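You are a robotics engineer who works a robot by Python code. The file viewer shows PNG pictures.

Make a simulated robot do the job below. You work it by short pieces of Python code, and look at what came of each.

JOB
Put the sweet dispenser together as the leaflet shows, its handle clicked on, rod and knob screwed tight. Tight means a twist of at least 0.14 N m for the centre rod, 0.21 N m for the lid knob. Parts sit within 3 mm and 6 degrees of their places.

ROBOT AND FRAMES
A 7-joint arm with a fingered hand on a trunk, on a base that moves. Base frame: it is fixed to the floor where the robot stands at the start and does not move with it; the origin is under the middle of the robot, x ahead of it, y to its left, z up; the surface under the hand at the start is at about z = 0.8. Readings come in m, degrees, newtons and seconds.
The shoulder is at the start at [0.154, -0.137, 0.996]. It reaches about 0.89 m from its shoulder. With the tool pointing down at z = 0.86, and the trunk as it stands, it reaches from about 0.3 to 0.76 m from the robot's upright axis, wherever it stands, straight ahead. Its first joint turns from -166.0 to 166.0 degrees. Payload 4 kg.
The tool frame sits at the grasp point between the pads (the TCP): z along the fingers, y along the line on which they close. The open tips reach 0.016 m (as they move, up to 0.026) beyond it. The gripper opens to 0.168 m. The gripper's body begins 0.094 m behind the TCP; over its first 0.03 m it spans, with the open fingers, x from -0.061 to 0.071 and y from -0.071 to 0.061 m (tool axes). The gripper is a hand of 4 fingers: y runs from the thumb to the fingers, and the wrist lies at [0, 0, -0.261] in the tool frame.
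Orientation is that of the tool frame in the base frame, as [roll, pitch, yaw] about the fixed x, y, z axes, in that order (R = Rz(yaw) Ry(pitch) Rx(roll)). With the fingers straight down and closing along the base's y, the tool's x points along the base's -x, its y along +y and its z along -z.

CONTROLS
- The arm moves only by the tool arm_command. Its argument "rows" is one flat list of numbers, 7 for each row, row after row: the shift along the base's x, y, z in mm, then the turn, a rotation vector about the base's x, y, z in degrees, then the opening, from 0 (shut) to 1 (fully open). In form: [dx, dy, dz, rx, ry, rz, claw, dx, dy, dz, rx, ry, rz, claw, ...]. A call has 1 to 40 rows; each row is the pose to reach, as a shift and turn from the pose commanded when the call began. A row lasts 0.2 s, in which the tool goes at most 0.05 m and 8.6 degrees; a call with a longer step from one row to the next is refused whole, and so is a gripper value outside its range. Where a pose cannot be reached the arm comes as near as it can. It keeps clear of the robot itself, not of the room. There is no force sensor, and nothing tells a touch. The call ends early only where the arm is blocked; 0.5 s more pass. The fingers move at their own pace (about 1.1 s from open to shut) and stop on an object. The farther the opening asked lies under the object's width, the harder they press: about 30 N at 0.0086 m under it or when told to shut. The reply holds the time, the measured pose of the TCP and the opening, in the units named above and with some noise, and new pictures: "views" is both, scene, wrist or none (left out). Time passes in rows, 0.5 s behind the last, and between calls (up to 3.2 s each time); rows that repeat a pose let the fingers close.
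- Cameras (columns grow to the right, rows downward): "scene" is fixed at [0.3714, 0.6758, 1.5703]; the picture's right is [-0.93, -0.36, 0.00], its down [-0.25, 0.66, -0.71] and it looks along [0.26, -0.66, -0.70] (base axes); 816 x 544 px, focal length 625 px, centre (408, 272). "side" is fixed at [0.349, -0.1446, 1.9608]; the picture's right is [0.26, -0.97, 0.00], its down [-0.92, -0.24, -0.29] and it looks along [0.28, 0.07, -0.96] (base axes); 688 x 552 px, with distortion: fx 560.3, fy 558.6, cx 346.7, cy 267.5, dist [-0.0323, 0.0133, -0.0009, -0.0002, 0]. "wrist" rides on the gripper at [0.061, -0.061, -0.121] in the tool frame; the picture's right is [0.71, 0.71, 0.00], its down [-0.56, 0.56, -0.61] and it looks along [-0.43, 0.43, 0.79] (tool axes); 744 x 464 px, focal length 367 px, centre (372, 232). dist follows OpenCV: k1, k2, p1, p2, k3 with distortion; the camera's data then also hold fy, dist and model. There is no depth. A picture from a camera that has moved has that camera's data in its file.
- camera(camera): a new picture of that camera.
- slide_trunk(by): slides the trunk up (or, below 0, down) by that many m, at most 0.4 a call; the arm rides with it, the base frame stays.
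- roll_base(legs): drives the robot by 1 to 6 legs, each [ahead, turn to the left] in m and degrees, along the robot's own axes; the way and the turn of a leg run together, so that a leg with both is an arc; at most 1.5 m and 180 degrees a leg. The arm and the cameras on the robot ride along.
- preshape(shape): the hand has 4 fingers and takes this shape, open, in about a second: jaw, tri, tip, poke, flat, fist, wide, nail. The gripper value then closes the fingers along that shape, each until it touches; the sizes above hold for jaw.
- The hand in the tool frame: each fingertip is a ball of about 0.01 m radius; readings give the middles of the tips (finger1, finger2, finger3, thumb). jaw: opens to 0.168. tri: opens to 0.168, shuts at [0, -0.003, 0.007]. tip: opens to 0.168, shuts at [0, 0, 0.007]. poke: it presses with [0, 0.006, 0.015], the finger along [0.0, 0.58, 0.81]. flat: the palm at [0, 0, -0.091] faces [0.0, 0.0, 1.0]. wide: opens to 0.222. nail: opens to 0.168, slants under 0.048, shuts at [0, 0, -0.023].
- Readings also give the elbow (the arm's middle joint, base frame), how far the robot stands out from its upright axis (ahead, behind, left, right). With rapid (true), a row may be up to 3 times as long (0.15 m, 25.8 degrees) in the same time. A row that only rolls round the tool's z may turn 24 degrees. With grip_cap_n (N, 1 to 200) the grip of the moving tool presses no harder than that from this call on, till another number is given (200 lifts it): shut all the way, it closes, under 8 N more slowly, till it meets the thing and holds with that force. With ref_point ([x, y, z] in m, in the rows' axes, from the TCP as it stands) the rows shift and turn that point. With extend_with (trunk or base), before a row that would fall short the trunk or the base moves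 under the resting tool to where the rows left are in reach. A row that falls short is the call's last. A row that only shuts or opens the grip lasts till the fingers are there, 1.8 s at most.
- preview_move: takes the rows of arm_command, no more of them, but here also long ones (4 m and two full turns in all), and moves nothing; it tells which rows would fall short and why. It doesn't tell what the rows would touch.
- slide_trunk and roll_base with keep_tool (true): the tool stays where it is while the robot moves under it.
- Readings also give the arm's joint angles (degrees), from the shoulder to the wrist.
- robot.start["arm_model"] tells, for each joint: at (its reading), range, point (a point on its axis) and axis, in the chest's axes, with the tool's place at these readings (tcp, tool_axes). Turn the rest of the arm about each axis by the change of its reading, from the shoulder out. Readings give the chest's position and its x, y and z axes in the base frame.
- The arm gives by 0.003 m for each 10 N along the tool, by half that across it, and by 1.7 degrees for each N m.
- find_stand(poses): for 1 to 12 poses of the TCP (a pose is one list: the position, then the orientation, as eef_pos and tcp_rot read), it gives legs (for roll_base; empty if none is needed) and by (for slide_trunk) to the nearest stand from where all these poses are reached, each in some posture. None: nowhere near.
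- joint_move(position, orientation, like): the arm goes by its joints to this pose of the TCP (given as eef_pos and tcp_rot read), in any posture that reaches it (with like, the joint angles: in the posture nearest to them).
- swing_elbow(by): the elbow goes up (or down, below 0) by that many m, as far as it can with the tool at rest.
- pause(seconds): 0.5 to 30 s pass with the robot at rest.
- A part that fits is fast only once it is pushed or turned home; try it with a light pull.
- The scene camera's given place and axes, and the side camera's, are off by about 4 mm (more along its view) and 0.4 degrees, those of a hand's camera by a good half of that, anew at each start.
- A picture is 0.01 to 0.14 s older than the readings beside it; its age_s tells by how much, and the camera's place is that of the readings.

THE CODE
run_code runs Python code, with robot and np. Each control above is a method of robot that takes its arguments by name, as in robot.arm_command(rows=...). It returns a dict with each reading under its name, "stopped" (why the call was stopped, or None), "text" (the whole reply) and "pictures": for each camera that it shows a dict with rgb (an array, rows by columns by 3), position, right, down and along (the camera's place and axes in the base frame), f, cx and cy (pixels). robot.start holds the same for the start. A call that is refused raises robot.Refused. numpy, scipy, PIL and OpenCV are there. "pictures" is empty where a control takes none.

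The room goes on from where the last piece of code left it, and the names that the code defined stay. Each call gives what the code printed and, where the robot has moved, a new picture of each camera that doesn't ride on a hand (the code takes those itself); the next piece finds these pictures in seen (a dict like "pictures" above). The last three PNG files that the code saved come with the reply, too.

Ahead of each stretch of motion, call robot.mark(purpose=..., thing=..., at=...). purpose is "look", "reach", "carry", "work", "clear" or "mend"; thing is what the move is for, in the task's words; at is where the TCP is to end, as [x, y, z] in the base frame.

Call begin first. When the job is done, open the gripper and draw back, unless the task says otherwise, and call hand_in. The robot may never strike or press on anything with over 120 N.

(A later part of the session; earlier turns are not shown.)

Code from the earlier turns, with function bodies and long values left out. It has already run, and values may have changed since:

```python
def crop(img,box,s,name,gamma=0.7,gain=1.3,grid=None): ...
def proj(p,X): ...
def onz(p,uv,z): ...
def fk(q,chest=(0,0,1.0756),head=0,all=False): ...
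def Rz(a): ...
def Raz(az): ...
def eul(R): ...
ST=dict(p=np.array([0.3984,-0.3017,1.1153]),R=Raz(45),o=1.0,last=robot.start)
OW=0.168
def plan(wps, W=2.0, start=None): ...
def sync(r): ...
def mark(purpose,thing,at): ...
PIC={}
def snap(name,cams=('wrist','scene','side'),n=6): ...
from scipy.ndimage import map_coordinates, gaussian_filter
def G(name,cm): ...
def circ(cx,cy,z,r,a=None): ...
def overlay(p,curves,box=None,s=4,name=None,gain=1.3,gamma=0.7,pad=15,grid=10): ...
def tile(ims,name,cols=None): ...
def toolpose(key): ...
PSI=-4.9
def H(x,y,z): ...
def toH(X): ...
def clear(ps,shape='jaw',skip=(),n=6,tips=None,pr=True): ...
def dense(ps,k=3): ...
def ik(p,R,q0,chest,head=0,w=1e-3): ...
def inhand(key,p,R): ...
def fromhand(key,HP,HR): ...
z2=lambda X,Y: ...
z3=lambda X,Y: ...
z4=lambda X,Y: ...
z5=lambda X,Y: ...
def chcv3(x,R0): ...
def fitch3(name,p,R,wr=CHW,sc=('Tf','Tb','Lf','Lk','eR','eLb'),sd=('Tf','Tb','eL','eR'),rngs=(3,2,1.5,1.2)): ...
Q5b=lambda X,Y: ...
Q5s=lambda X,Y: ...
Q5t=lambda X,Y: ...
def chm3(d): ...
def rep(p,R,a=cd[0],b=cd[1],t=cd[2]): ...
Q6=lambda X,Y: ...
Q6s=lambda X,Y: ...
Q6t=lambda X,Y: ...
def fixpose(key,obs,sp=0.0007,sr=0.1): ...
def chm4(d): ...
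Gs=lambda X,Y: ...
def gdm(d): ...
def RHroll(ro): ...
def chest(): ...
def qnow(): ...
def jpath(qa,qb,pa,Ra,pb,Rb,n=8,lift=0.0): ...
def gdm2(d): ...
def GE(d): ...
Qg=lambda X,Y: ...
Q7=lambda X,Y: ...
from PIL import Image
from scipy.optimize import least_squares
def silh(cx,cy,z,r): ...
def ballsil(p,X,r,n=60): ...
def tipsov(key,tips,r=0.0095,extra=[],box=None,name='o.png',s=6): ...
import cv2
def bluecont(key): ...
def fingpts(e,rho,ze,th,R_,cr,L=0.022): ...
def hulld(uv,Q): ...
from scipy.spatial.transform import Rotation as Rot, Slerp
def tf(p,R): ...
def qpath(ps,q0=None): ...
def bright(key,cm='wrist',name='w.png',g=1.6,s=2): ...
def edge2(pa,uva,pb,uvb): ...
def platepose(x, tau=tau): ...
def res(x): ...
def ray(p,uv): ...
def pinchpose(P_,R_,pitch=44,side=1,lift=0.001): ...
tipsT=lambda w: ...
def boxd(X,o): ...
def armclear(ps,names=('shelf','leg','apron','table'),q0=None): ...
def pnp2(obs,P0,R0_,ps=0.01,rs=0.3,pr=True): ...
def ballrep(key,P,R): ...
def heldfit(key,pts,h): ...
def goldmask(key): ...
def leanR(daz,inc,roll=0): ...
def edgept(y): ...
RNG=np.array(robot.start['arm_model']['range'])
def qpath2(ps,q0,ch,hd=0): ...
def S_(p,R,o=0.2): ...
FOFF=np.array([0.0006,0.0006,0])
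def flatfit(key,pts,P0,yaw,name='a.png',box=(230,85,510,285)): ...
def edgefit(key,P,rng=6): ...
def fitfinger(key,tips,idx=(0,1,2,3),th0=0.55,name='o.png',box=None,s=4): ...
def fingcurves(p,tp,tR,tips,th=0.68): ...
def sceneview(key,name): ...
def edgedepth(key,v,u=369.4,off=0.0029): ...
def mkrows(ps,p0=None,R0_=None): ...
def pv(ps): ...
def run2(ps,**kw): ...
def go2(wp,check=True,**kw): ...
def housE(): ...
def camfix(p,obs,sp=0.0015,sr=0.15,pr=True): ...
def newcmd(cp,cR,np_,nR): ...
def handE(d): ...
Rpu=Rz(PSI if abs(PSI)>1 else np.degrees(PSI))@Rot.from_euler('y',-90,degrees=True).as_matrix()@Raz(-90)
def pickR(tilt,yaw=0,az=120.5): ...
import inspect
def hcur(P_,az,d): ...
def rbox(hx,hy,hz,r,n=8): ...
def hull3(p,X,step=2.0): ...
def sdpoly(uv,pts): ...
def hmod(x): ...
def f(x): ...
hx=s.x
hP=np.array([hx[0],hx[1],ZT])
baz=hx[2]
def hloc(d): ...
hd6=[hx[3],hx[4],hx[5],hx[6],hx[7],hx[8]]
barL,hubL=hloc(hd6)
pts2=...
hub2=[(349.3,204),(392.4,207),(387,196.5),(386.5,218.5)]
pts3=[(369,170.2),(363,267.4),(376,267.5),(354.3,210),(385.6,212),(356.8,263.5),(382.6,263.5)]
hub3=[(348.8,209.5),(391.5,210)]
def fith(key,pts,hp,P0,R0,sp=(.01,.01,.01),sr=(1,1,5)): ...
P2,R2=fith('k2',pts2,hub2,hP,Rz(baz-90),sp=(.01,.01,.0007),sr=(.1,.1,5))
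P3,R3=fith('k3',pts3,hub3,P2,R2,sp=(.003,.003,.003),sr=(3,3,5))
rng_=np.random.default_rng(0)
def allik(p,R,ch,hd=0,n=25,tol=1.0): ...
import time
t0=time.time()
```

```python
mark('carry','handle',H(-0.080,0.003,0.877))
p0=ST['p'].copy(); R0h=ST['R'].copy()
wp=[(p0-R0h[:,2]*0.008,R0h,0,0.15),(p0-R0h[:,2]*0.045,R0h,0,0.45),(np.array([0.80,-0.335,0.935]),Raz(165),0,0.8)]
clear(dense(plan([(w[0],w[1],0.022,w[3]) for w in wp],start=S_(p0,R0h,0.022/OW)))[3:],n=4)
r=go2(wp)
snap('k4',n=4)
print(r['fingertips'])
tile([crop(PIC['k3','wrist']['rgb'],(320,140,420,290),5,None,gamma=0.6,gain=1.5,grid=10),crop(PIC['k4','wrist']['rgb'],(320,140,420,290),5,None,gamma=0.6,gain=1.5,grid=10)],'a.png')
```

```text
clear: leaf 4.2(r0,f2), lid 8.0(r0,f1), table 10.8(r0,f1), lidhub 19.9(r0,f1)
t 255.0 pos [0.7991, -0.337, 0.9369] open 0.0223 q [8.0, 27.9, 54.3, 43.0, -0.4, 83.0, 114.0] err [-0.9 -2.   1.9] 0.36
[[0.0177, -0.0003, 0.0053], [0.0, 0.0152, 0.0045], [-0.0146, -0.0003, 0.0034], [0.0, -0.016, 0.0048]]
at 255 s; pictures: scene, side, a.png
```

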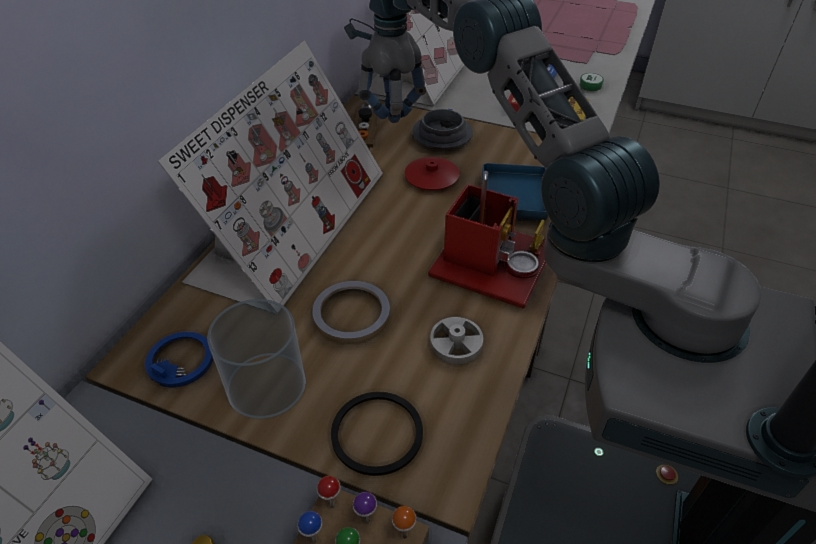

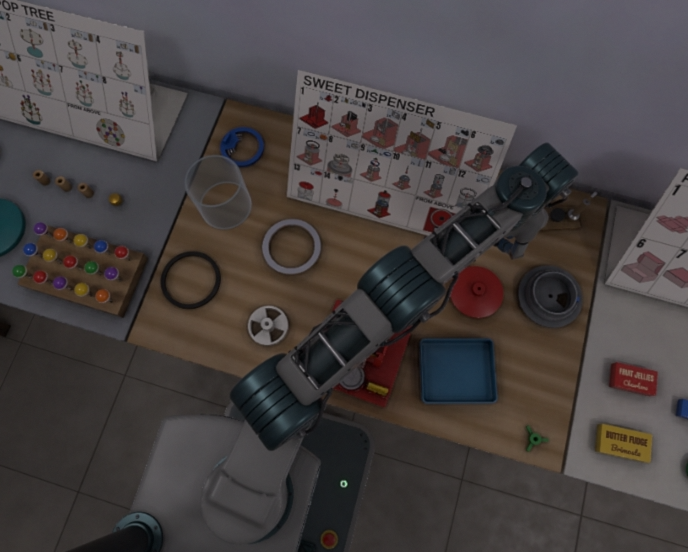

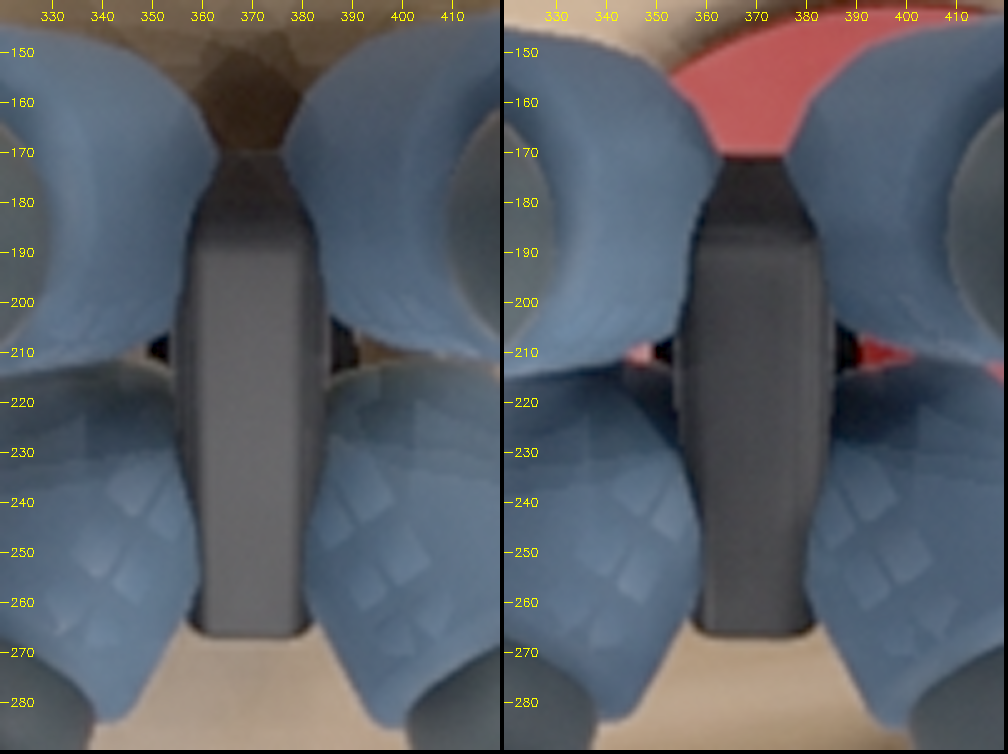

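```python
r=robot.roll_base(legs=[[-0.44,0]]); o_=ST['o']; sync(r); ST['o']=o_
print(r['stopped'],r['eef_pos'],r['chest position'],r['joint angles'],r['opening'],r['robot x, y, heading'])
pre=H(-0.125,0.003,0.880)
wp=[(np.array([0.40,-0.22,0.93]),Rot.from_rotvec([0,np.radians(-30),0]).as_matrix()@Raz(235),0,0.8),(H(-0.15,0.003,0.89),Rpu,0,0.8),(pre,Rpu,0,0.4)]
ps=plan(wp); print(len(ps),pv(ps)); print(qpath(ps)[::3].round(0))
```

```text
None [0.3562, -0.3326, 0.9357] [-0.2889, 0.0007, 1.0744] [8.1, 27.8, 54.4, 42.8, -0.2, 83.0, 113.9] 0.0223 [-0.2895, 0.0021, -0.4]
22 every row is in reach
fingertips at the last pose, as now bent (base frame): [[0.437, -0.1, 0.893], [0.434, -0.124, 0.892], [0.435, -0.123, 0.87], [0.437, -0.1, 0.869]]
[[  7.  29.  54.  45.   0.  81. 112.   0.]
 [ -5.  42.  44.  63.  -5.  64.  96.   0.]
 [-13.  52.  37.  77. -12.  48.  78.   0.]
 [-17.  58.  34.  87. -21.  35.  60.   0.]
 [-28.  72.  32. 105. -26.   5.  41.   0.]
 [-38.  86.  43. 114. -43. -29.  13.   0.]
 [-53. 103.  71.  96. -73. -42. -22.   0.]
 [-51.  99.  78.  86. -74. -45. -23.   0.]]
at 258 s; pictures: scene, side
```

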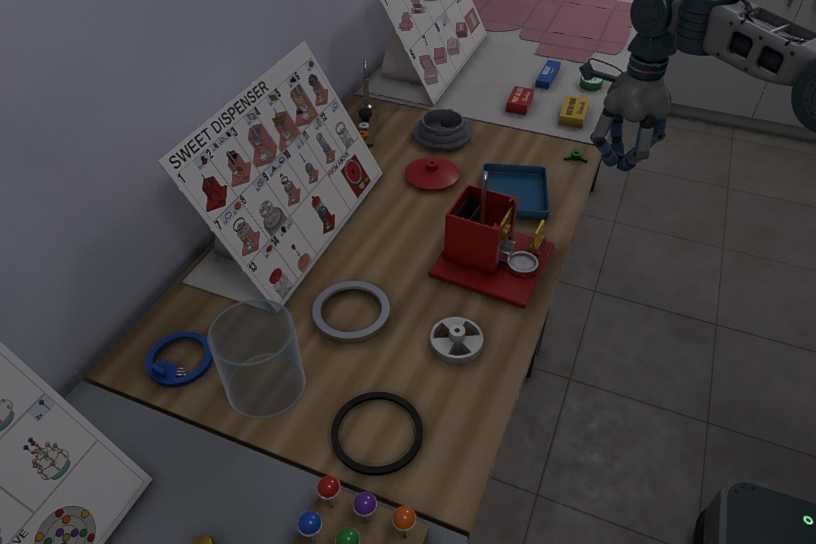

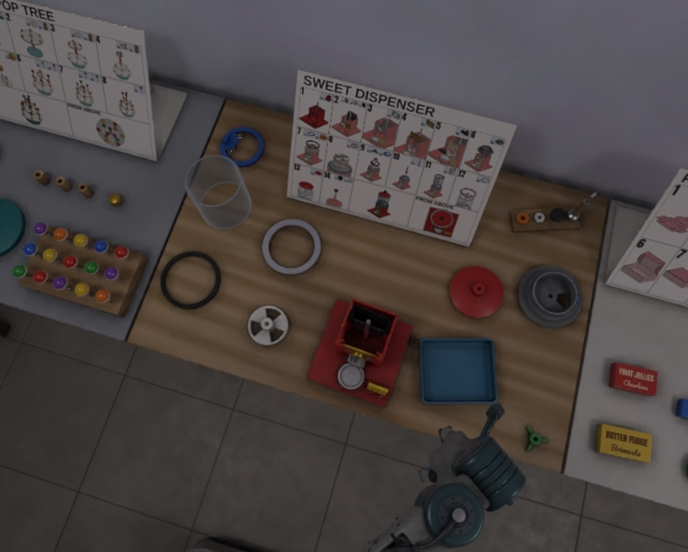

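```python
snap('ref5',('scene','side'),12); snap('k5',('wrist',),3)
tipsH=np.array(r['fingertips'])
wp2=wp+[(H(-0.068,0.003,0.877),Rpu,0,0.3)]
ps=plan(wp2); print(pv(ps))
clear(dense(ps),tips=tipsH,n=8)
clear([(H(-0.072,0.003,0.877),Rpu,0.028/OW)],n=6)
print(armclear(ps))
bar_=Rz(0)
p=G('ref5','scene')
overlay(p,[np.array([ST['p']+ST['R']@t]) for t in tipsH],box=(570,110,680,200),s=8,name='a.png',gain=1.8)
```

```text
every row is in reach
fingertips at the last pose, as now bent (base frame): [[0.494, -0.105, 0.89], [0.491, -0.128, 0.889], [0.492, -0.128, 0.867], [0.494, -0.105, 0.866]]
clear: sign 2.0(r77,f2), boss 2.4(r77,f3), signfoot 5.5(r77,f2), spout 6.6(r77,f3), goldp 10.4(r77,f3), dish 10.6(r77,f2), plate 11.0(r77,f2), chute 11.3(r77,f3)
clear: sign 0.7(r0,f2), spout 3.7(r0,f2), boss 4.3(r0,f2), signfoot 7.2(r0,f2), plate 8.8(r0,f2), dish 11.0(r0,f2)
{'shelf': np.float64(0.571), 'leg': np.float64(0.432), 'apron': np.float64(0.175), 'table': np.float64(0.135)}
at 258 s; pictures: scene, side, a.png
```

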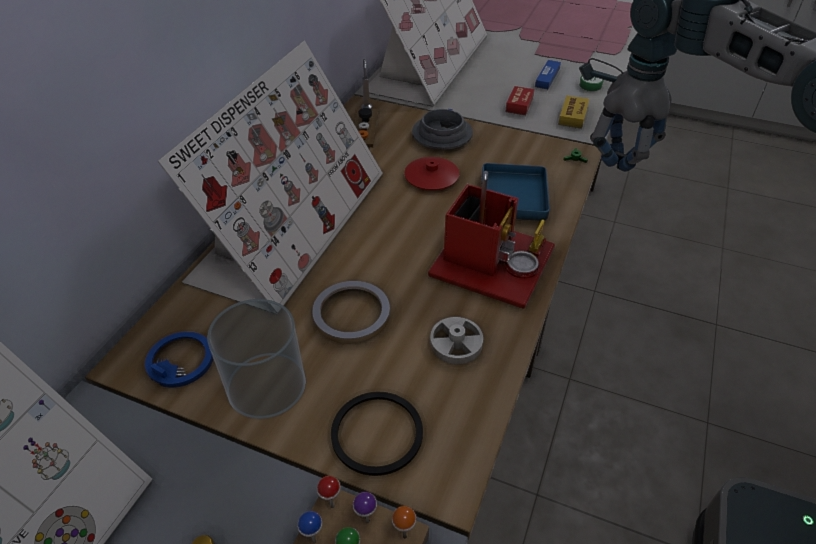

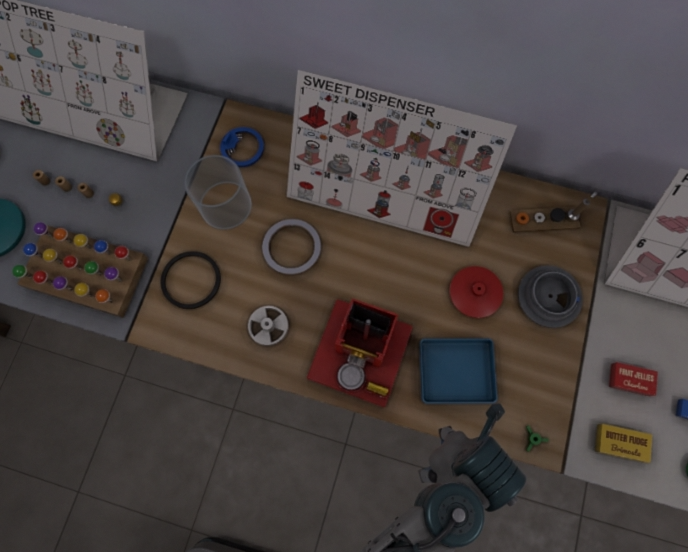

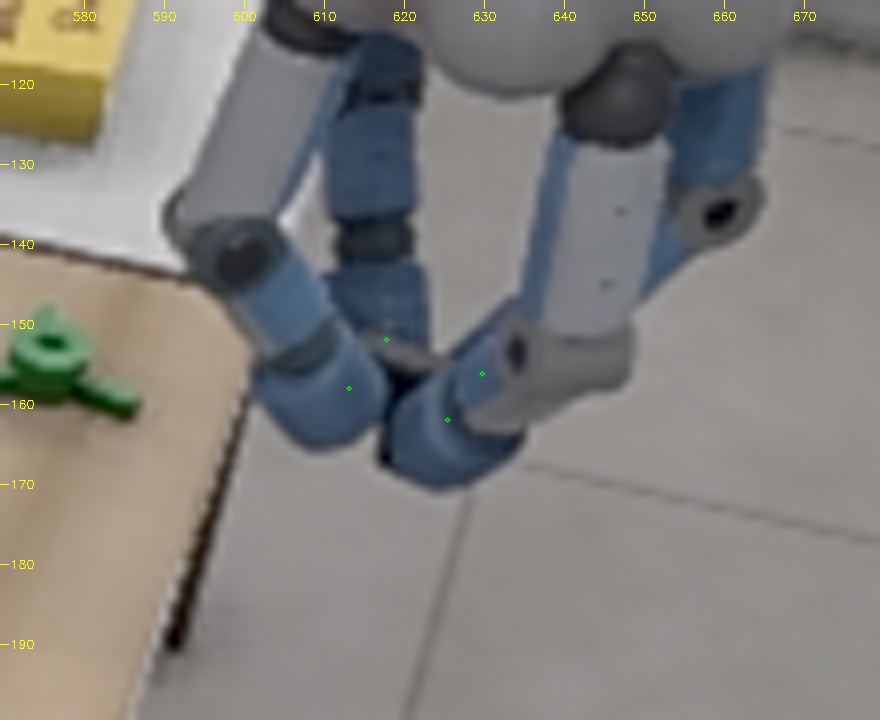

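```python
r=go2(wp)
snap('k6',n=6)
print(r['fingertips'])
Image.fromarray(bright(('k6','wrist'))).save('a.png') if False else crop(PIC['k6','wrist']['rgb'],(0,0,744,464),1.4,'a.png')
```

```text
t 263.3 pos [0.4295, -0.1115, 0.8801] open 0.0222 q [-53.1, 100.6, 77.7, 85.6, -72.9, -44.3, -21.3] err [-1.1  1.8  0.1] 0.21
[[0.0169, -0.0003, 0.0048], [0.0, 0.0152, 0.0045], [-0.0157, -0.0003, 0.0049], [-0.0002, -0.0172, 0.005]]
at 263 s; pictures: scene, side, a.png
```

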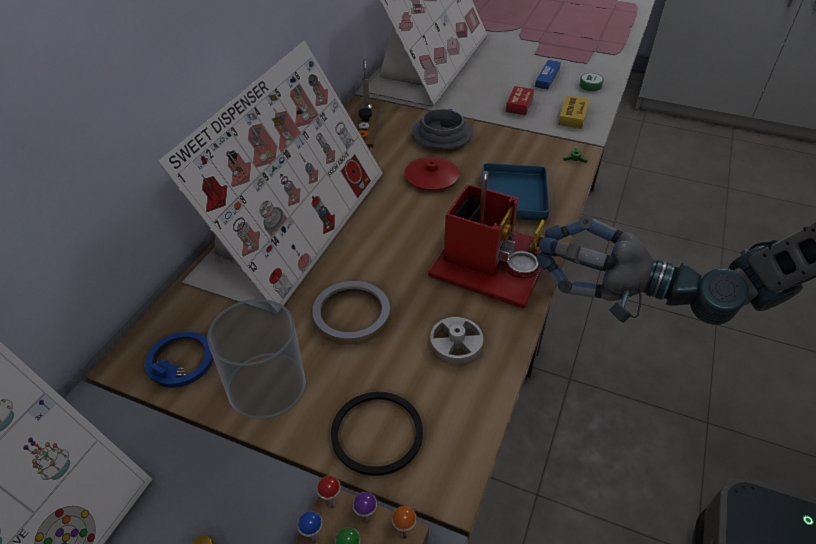

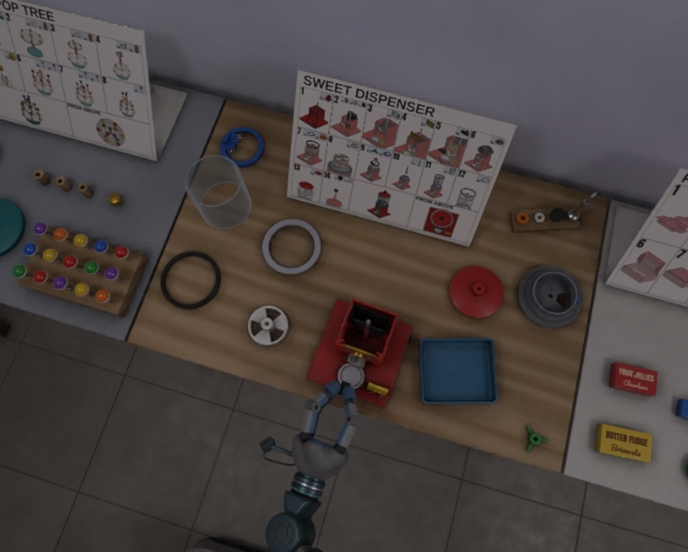

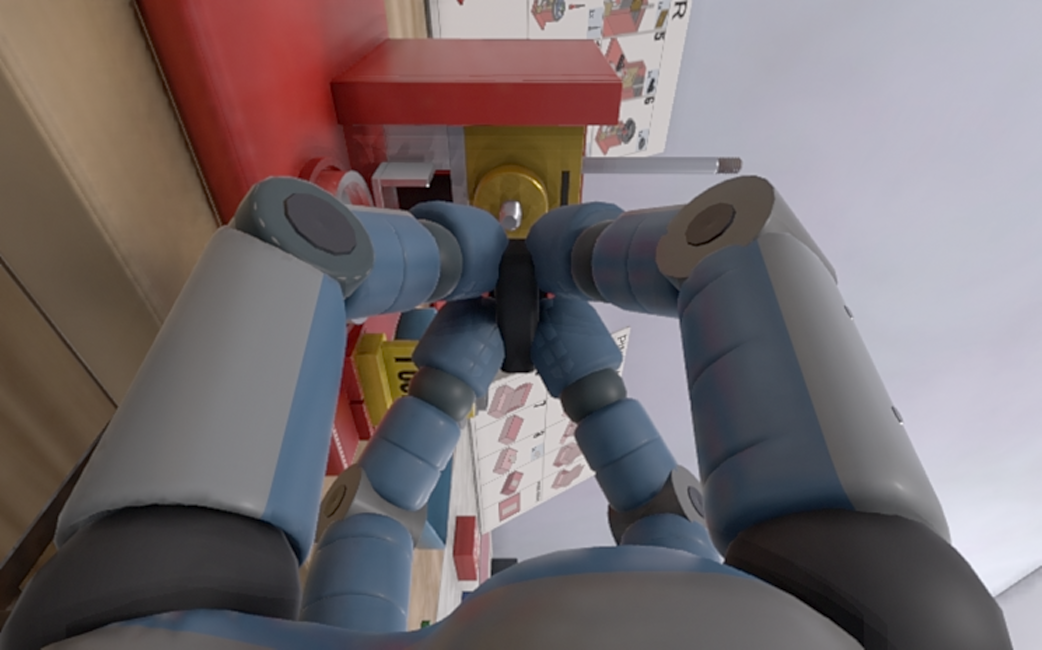

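```python
p=G('k6','wrist')
def ringx(x,r,y=0,z=0.877): 
    t=np.radians(np.arange(0,361,6)); return np.array([H(x,y+r*np.cos(a),z+r*np.sin(a)) for a in t])
cur=list(housE())+[ringx(-0.0506,0.004),ringx(-0.063,0.003),ringx(-0.0506,0.017),np.array([H(0,0,0.918),H(0,0,0.986)])]
overlay(p,cur,box=(220,10,560,200),s=4,name='a.png')
ims=[crop(p['rgb'],(330,105,410,280),6,None,gamma=0.55,gain=1.6,grid=10)]
ims.append(crop(G('k6','scene')['rgb'],(490,205,580,285),10,None,gamma=0.6,gain=1.8,grid=10))
tile(ims,'b.png')
crop(G('k6','side')['rgb'],(320,335,400,425),10,'c.png',gamma=0.6,gain=1.8,grid=10)
print(toolpose(('k6','wrist'))[0],ST['p'])
```

```text
[ 0.43077048 -0.10965365  0.88164712] [ 0.43060073 -0.11330868  0.88      ]
at 263 s; pictures: a.png, b.png, c.png
```

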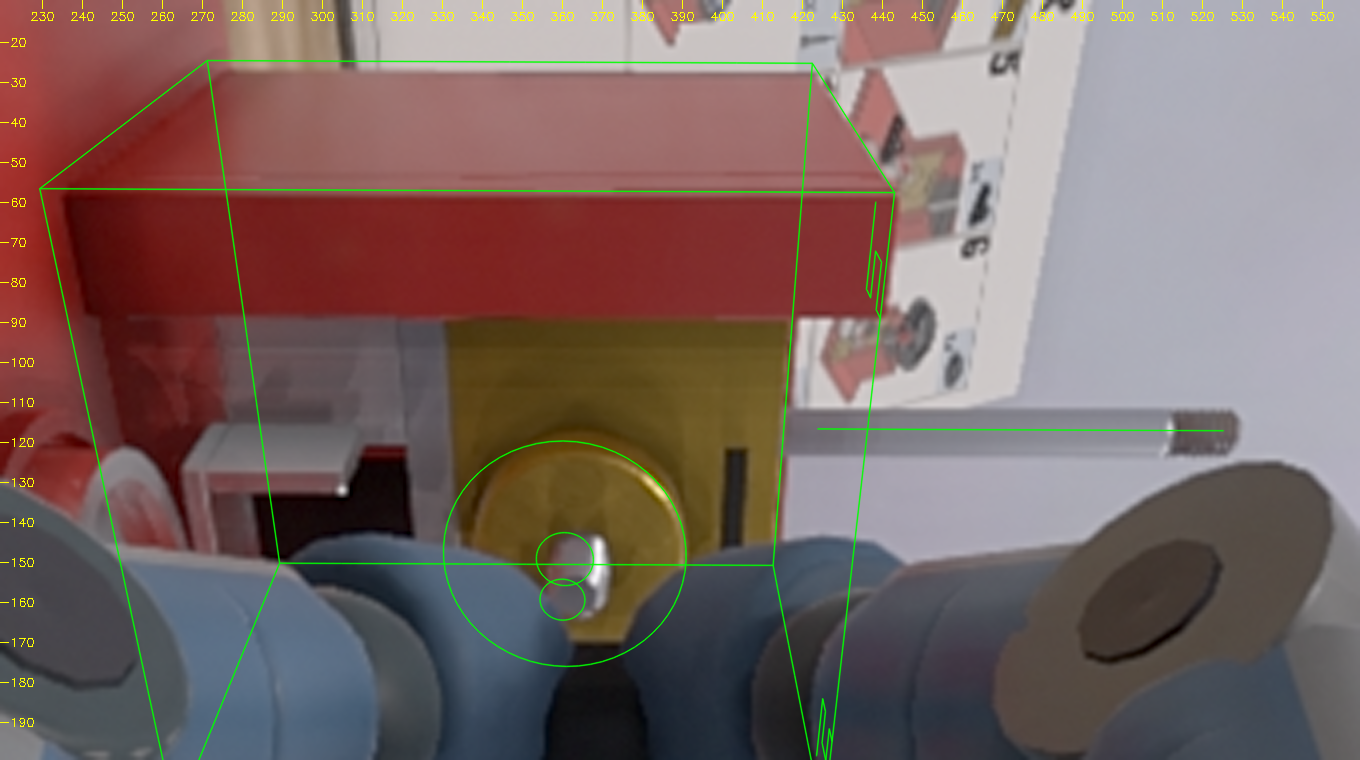

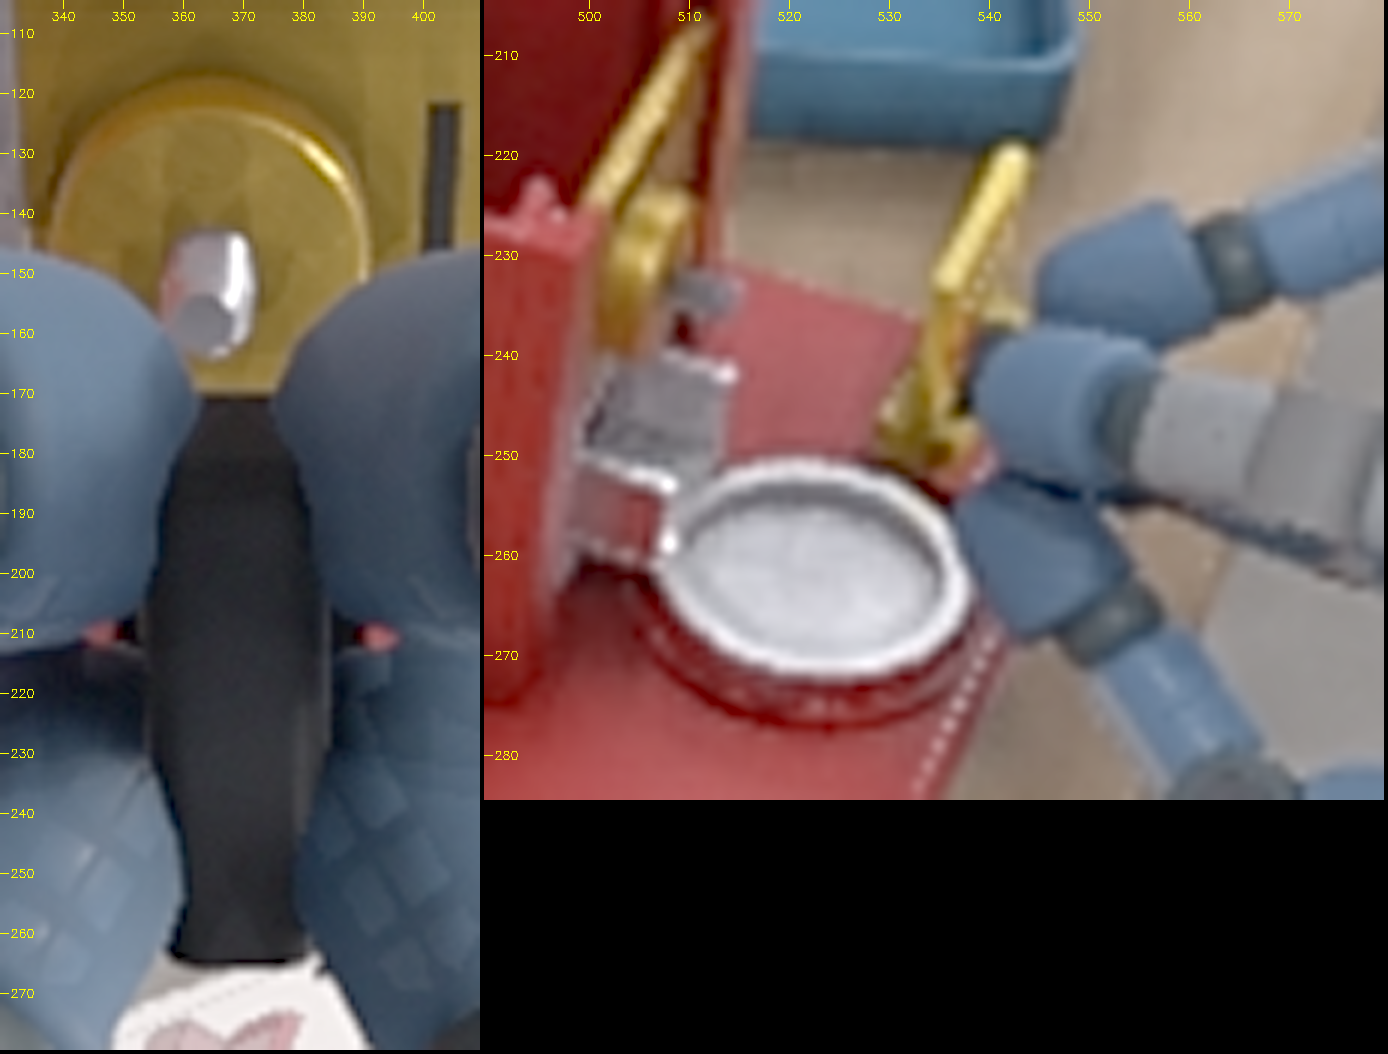

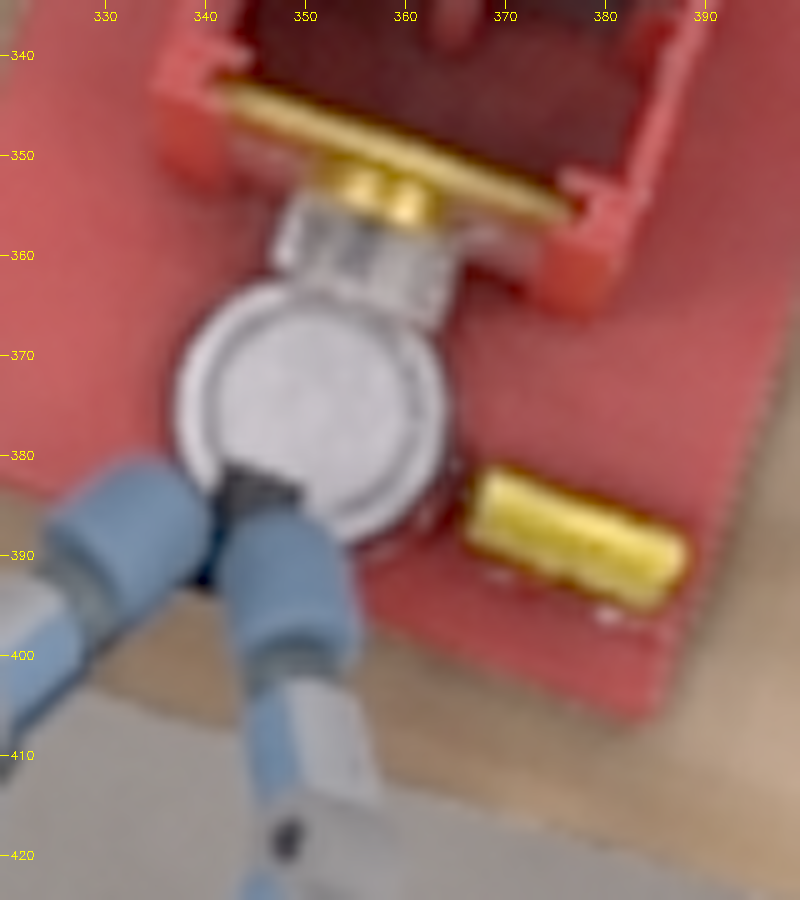

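```python
ps_=G('k6','side'); psc=G('k6','scene'); p=G('k6','wrist')
Pt,Rt=toolpose(('k6','wrist')); print('tool H',toH(Pt).round(4),eul(Rt),eul(ST['R']))
# pin from wrist on plane H y=0
nH=Rz(PSI)[:,1]
def onHy(p,uv,y=0):
    d=ray(p,uv); o=np.array(p['position']); t=((H(0,y,0)-o)@nH)/(d@nH); return toH(o+d*t)
print('tip',onHy(p,(363.6,158.3)).round(4),'base',onHy(p,(364.7,149.5)).round(4),'boss',onHy(p,(364.4,147.5)).round(4))
for nm,uv,z in(('hub end',(346.1,382.2),0.882),('hubL',(342,380.8),0.882),('hubR',(350.2,383.5),0.882),('pin tip',(354.7,362),0.879),('pin mid',(355.6,359),0.879),('bossL',(350.8,353),0.879),('bossR',(364,356.8),0.879)):
    print(nm,toH(onz(ps_,uv,z)).round(4))
pts6=[(369,170.4),(362,265),(376,265.2),(353.6,215),(384.8,215),(357.3,262.3),(381,262.5)]
hub6=[(348.3,209.5),(390.2,210)]
HP3,HR3=inhand(('k3','wrist'),P3,R3); P6,R6=fromhand(('k6','wrist'),HP3,HR3)
P6,R6=fith('k6',pts6,hub6,P6,R6,sp=(.003,.003,.003),sr=(2,2,2))
print('hub end H',toH(P6).round(4),'axis',(Rz(PSI).T@R6[:,2]).round(3),'bar',(Rz(PSI).T@R6[:,1]).round(3))
ims=[]
for q_,bx,s_ in((ps_,(325,345,375,405),12),(psc,(500,215,565,275),12)):
    ims.append(overlay(q_,[hull3(q_,P6+barL@R6.T,1),hull3(q_,P6+hubL@R6.T,1),ringx(-0.0506,0.004,z=0.879),ringx(-0.063,0.003,z=0.879),ringx(-0.0506,0.015,z=0.879)]+[ballsil(q_,Pt+Rt@(np.array(t)+FOFF),0.0093) for t in r['fingertips']],box=bx,s=s_,gain=1.8))
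tile(ims,'a.png')
```

```text
tool H [-0.1251  0.0067  0.8816] [ 90.11416243 -44.91234503  85.07019433] [ 90.  -45.   85.1]
tip [-0.0616 -0.      0.8788] base [-0.0508 -0.      0.8792] boss [-0.0482 -0.      0.879 ]
hub end [-0.1041  0.0028  0.882 ]
hubL [-0.1042  0.011   0.882 ]
hubR [-0.1037 -0.0053  0.882 ]
pin tip [-0.062   0.0004  0.879 ]
pin mid [-0.056   0.0008  0.879 ]
bossL [-0.0482  0.0134  0.879 ]
bossR [-0.0465 -0.0131  0.879 ]
k6 [ 0.7  0.9 -0.6] [-0.1  0.9  2.8] [-0.2  0.2  0.5  0.8  1.  -0.8 -0.6  0.5 -0.   0.2  0.3 -0.2 -0.   0.4  1.4]
 bar centre in tool [-1.9  1.7  0.8] along -2.5 lat -0.2
hub end H [-0.1045  0.0056  0.8824] axis [-0.997 -0.072 -0.003] bar [-0.072  0.997  0.001]
at 263 s; pictures: a.png
```

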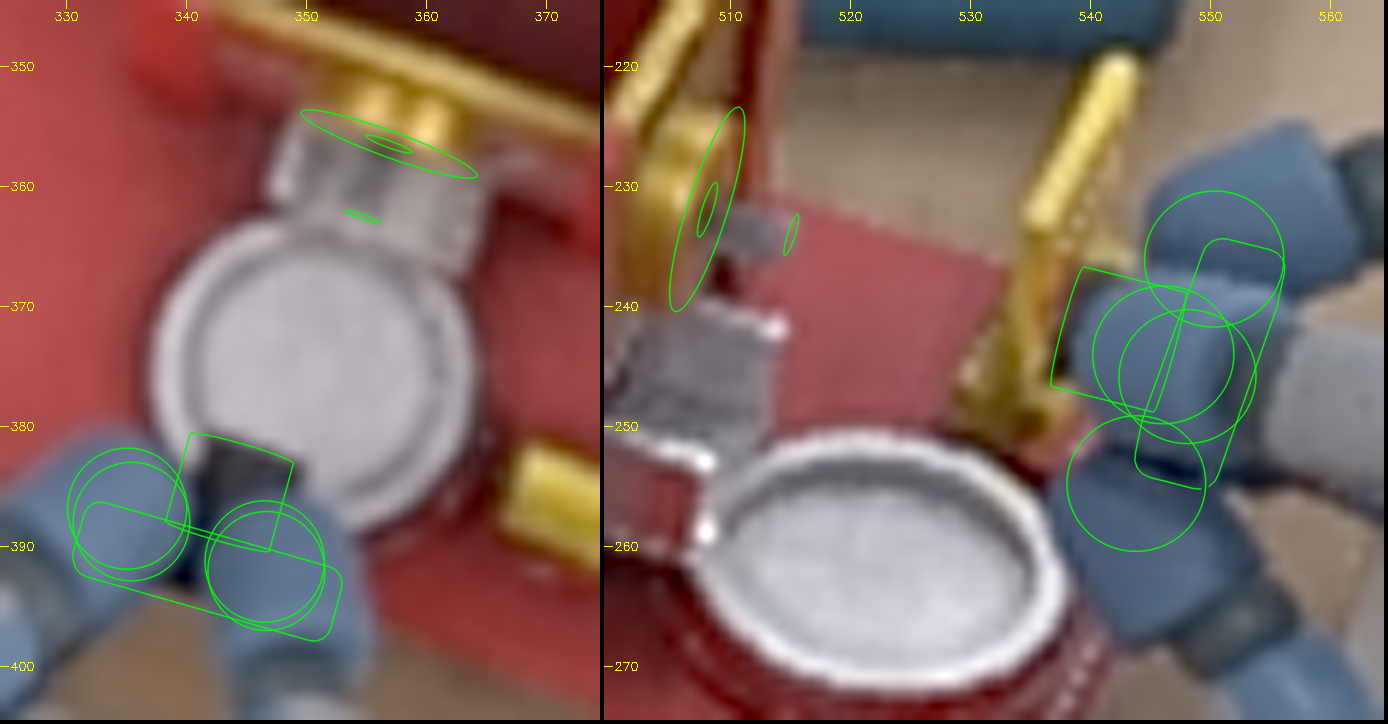

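```python
snap('k6b',('side','scene'),16)
ps_=G('k6b','side'); psc=G('k6b','scene')
def rect(p,fn,xs,ys):
    X=np.array([[fn(x,y) for y in ys] for x in xs]); uv=proj(p,X)
    return np.stack([map_coordinates(p['rgb'][...,k].astype(float),[uv[...,1],uv[...,0]],order=3,mode='nearest') for k in range(3)],-1)
def showrect(im,xs,ys,step=0.005,gain=1.8,gamma=0.7):
    o=np.ascontiguousarray((np.clip(im*gain/255,0,1)**gamma*255).astype(np.uint8))
    for j,y in enumerate(ys):
        if abs(y/step-round(y/step))<1e-3: cv2.line(o,(j,0),(j,8),(255,255,0),1); cv2.putText(o,'%g'%round(y*1e3),(j-8,20),cv2.FONT_HERSHEY_SIMPLEX,0.35,(255,255,0),1)
    for i,x in enumerate(xs):
        if abs(x/step-round(x/step))<1e-3: cv2.line(o,(0,i),(8,i),(255,255,0),1); cv2.putText(o,'%g'%round(x*1e3),(10,i+4),cv2.FONT_HERSHEY_SIMPLEX,0.35,(255,255,0),1)
    return o
xs=np.arange(-0.035,-0.135,-0.000125); ys=np.arange(0.035,-0.035,-0.000125)
im=rect(ps_,lambda x,y:H(x,y,0.881),xs,ys); o=showrect(im,xs,ys); cv2.line(o,(280,0),(280,800),(0,255,0),1)
Image.fromarray(o).save('a.png')
yy=np.arange(0.016,-0.0161,-0.001)
for x,z in((-0.1055,0.882),(-0.107,0.882),(-0.056,0.879),(-0.059,0.879)):
    print(x,rect(ps_,lambda x,y:H(x,y,z),[x],yy)[0].mean(1).round(0).astype(int))
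print((yy*1e3).round().astype(int))
```

```text
-0.1055 [94 93 86 73 55 35 21 16 15 18 20 22 22 20 19 19 21 20 18 18 24 39 56 69 75 75 72 67 63 60 62 67 73]
-0.107 [80 87 87 78 60 38 20 13 14 17 19 20 19 18 18 20 21 20 19 19 25 37 51 61 67 68 67 65 66 69 73 77 79]
-0.056 [47 63 68 59 47 41 39 40 42 46 50 52 50 47 43 40 39 41 46 54 60 64 66 68 69 67 63 60 59 58 56 54 50]
-0.059 [48 64 71 66 56 47 44 46 51 56 57 55 51 46 44 44 44 46 52 61 67 69 70 72 73 72 68 63 60 58 59 60 60]
[ 16  15  14  13  12  11  10   9   8   7   6   5   4   3   2   1   0  -1  -2  -3  -4  -5  -6  -7  -8  -9 -10 -11 -12 -13 -14 -15 -16]
at 263 s; pictures: a.png
```

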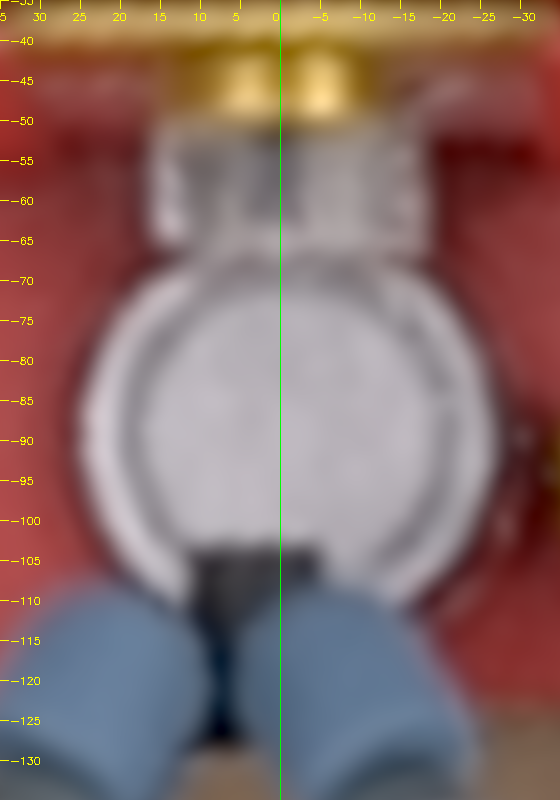

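```python
hubH=H(-0.1033,0.0034,0.8823)
HE=Rt.T@(hubH-Pt); print('hub end in tool',HE)
offk=ST['p']-Pt
Rcur=ST['R'].copy(); Rn=Rz(-2.0)@Rcur
def tcp_for(x,y=0.0004,z=0.879): return H(x,y,z)-Rz(-2.0)@Rt@HE+offk
print(toH(tcp_for(-0.067)),toH(tcp_for(-0.0506)))
clear([(tcp_for(-0.0506)-offk,Rn,0.022/OW)],tips=tipsH); clear([(tcp_for(-0.0506)-offk,Rn,0.028/OW)])
r=go2([(tcp_for(-0.080),Rn,0,0.4),(tcp_for(-0.067),Rn,0,0.2)])
snap('k7',n=10)
p=G('k7','wrist'); ps_=G('k7','side'); psc=G('k7','scene')
Pt7,Rt7=toolpose(('k7','wrist')); print(toH(Pt7+Rt7@HE).round(4))
xs=np.arange(-0.035,-0.105,-0.000125)
o=showrect(rect(ps_,lambda x,y:H(x,y,0.879),xs,ys),xs,ys); cv2.line(o,(280,0),(280,800),(0,255,0),1)
cur=list(housE())+[ringx(-0.0506,0.004,z=0.879),ringx(-0.062,0.003,z=0.879),ringx(-0.0506,0.015,z=0.879),np.array([H(0,0,0.918),H(0,0,0.986)])]
overlay(p,cur,box=(200,10,580,280),s=3.5,name='a.png')
tile([o,crop(psc['rgb'],(490,210,546,266),10,None,gamma=0.6,gain=1.8,grid=10)],'b.png')
```

```text
hub end in tool [-0.00183759  0.0027974   0.02184021]
[-0.08857496  0.0007621   0.87670001] [-0.07217496  0.0007621   0.87670001]
clear: boss 6.3(r0,f3), sign 6.5(r0,f2), spout 9.9(r0,f3), signfoot 11.4(r0,f2), plate 12.5(r0,f3), dish 12.7(r0,f2)
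clear: sign 3.1(r0,f2), boss 5.1(r0,f2), spout 5.4(r0,f2), signfoot 9.9(r0,f2), plate 10.0(r0,f3), pl 10.6(r0,f0)
t 264.9 pos [0.4674, -0.1165, 0.8784] open 0.0222 q [-47.3, 90.1, 77.9, 82.6, -65.7, -49.2, -14.3] err [0.7 2.1 1.7] 0.32
[-0.067  0.001  0.879]
at 265 s; pictures: scene, side, a.png, b.png
```

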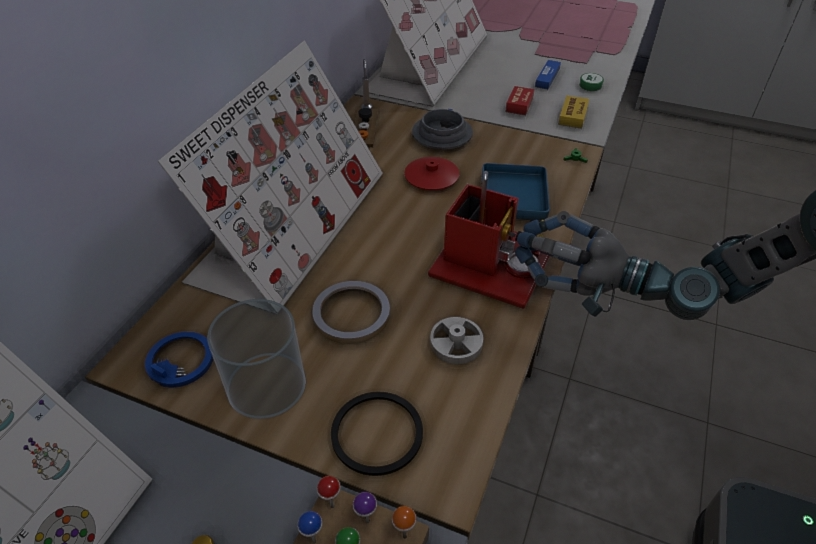

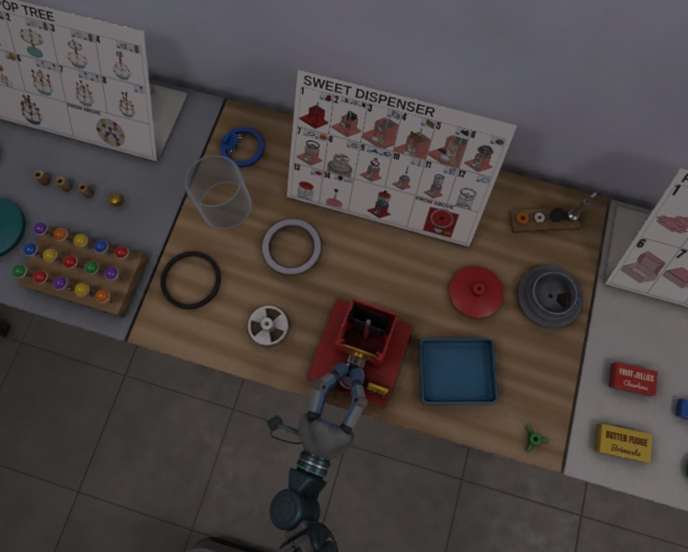

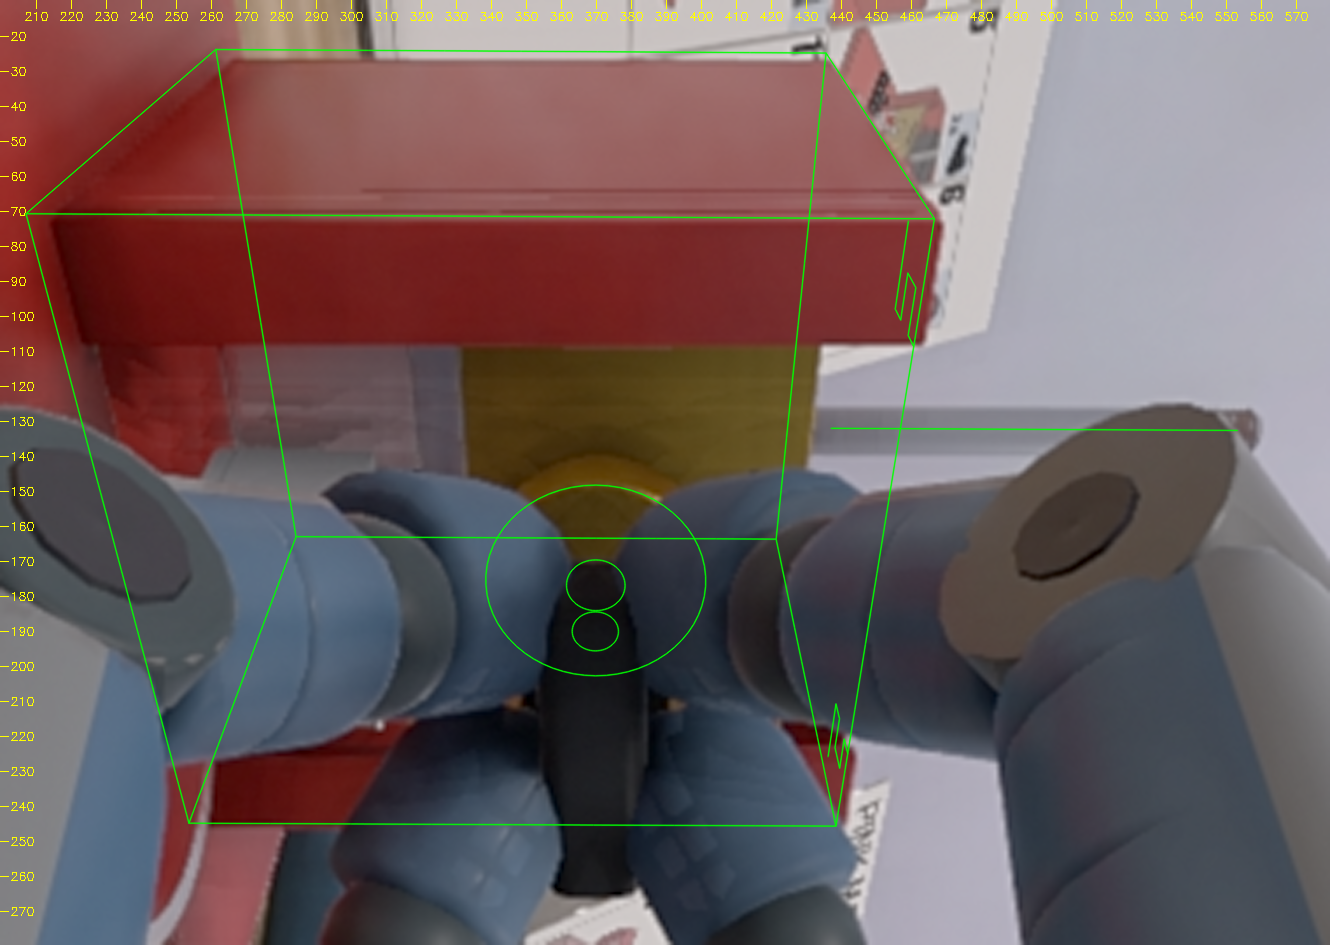

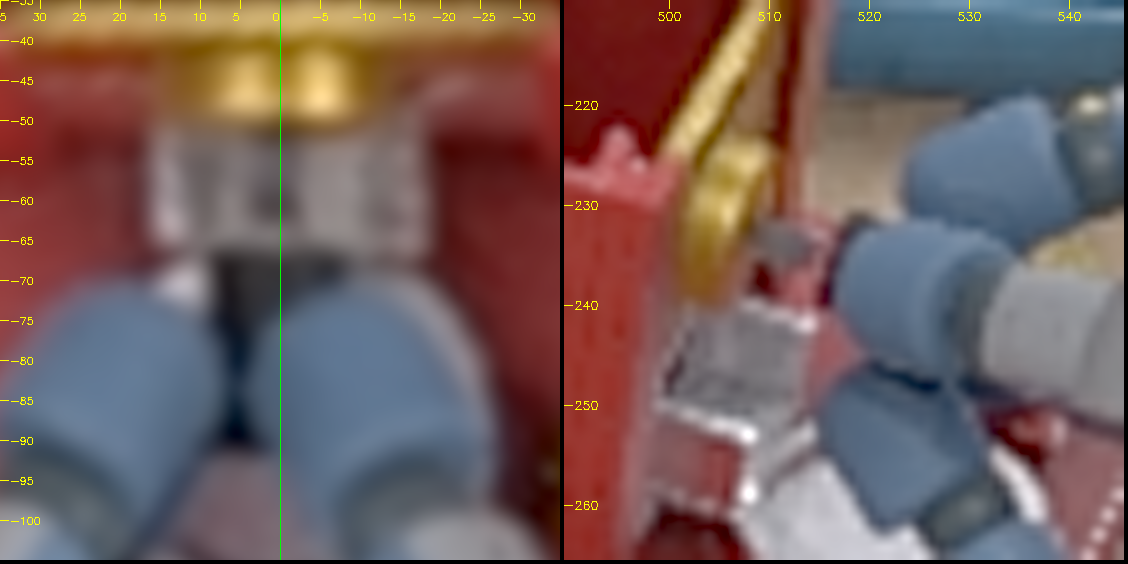

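```python
def shift(k0,k1,cam,box):
    a=PIC[k0,cam]['rgb'][box[1]:box[3],box[0]:box[2]].astype(np.float32); 
    b=PIC[k1,cam]['rgb'].astype(np.float32)
    a=a.mean(2)+a[...,0]-a[...,2]; b=b.mean(2)+b[...,0]-b[...,2]
    yy,xx=np.mgrid[box[1]:box[3],box[0]:box[2]]
    a=gaussian_filter(a,0.7); b=gaussian_filter(b,0.7)
    def f(x):
        m=map_coordinates(b,[yy+x[1],xx+x[0]],order=3); return ((m*x[2]+x[3])-a)[2:-2,2:-2].ravel()
    best=None
    for x0 in ((0,0),(-3,-1),(3,1),(0,3),(0,-3)):
        s=least_squares(f,[x0[0],x0[1],1,0],loss='soft_l1',f_scale=3)
        if best is None or s.cost<best.cost: best=s
    return best.x[:2].round(2)
def basechk(k): print('base shift px scene',shift('ref5',k,'scene',(425,215,475,290)),'side',shift('ref5',k,'side',(335,295,415,335)))
mark('work','handle',tcp_for(-0.049,z=0.8794))
r=go2([(tcp_for(-0.0525,z=0.8794),Rn,0,0.07)])
snap('k8',n=8); basechk('k8'); print(r['fingertips'])
def hshow(k,prev):
    p=G(k,'wrist'); ps_=G(k,'side'); psc=G(k,'scene')
    Pt7,Rt7=toolpose((k,'wrist')); print('hub end by hand',toH(Pt7+Rt7@HE).round(4))
    xs=np.arange(-0.035,-0.105,-0.000125); ys=np.arange(0.035,-0.035,-0.000125)
    o=showrect(rect(ps_,lambda x,y:H(x,y,0.879),xs,ys),xs,ys); cv2.line(o,(280,0),(280,800),(0,255,0),1)
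    tile([o,crop(psc['rgb'],(490,210,546,266),10,None,gamma=0.6,gain=1.8,grid=10)],'b.png')
    tile([crop(PIC[kk,'wrist']['rgb'],(320,140,420,290),5,None,gamma=0.6,gain=1.5,grid=10) for kk in (prev,k)],'a.png')
hshow('k8','k7')
```

```text
t 266.8 pos [0.4808, -0.1178, 0.8783] open 0.0222 q [-44.9, 86.2, 77.8, 81.3, -63.1, -49.9, -11.5] err [-0.3  2.1  1.2] 0.32
base shift px scene [ 0.   -0.02] side [-0.    0.01]
[[0.0169, -0.0003, 0.0048], [0.0, 0.0152, 0.0045], [-0.0157, -0.0003, 0.0049], [-0.0002, -0.0172, 0.005]]
hub end by hand [-0.0527  0.0007  0.8792]
at 267 s; pictures: scene, side, b.png, a.png
```

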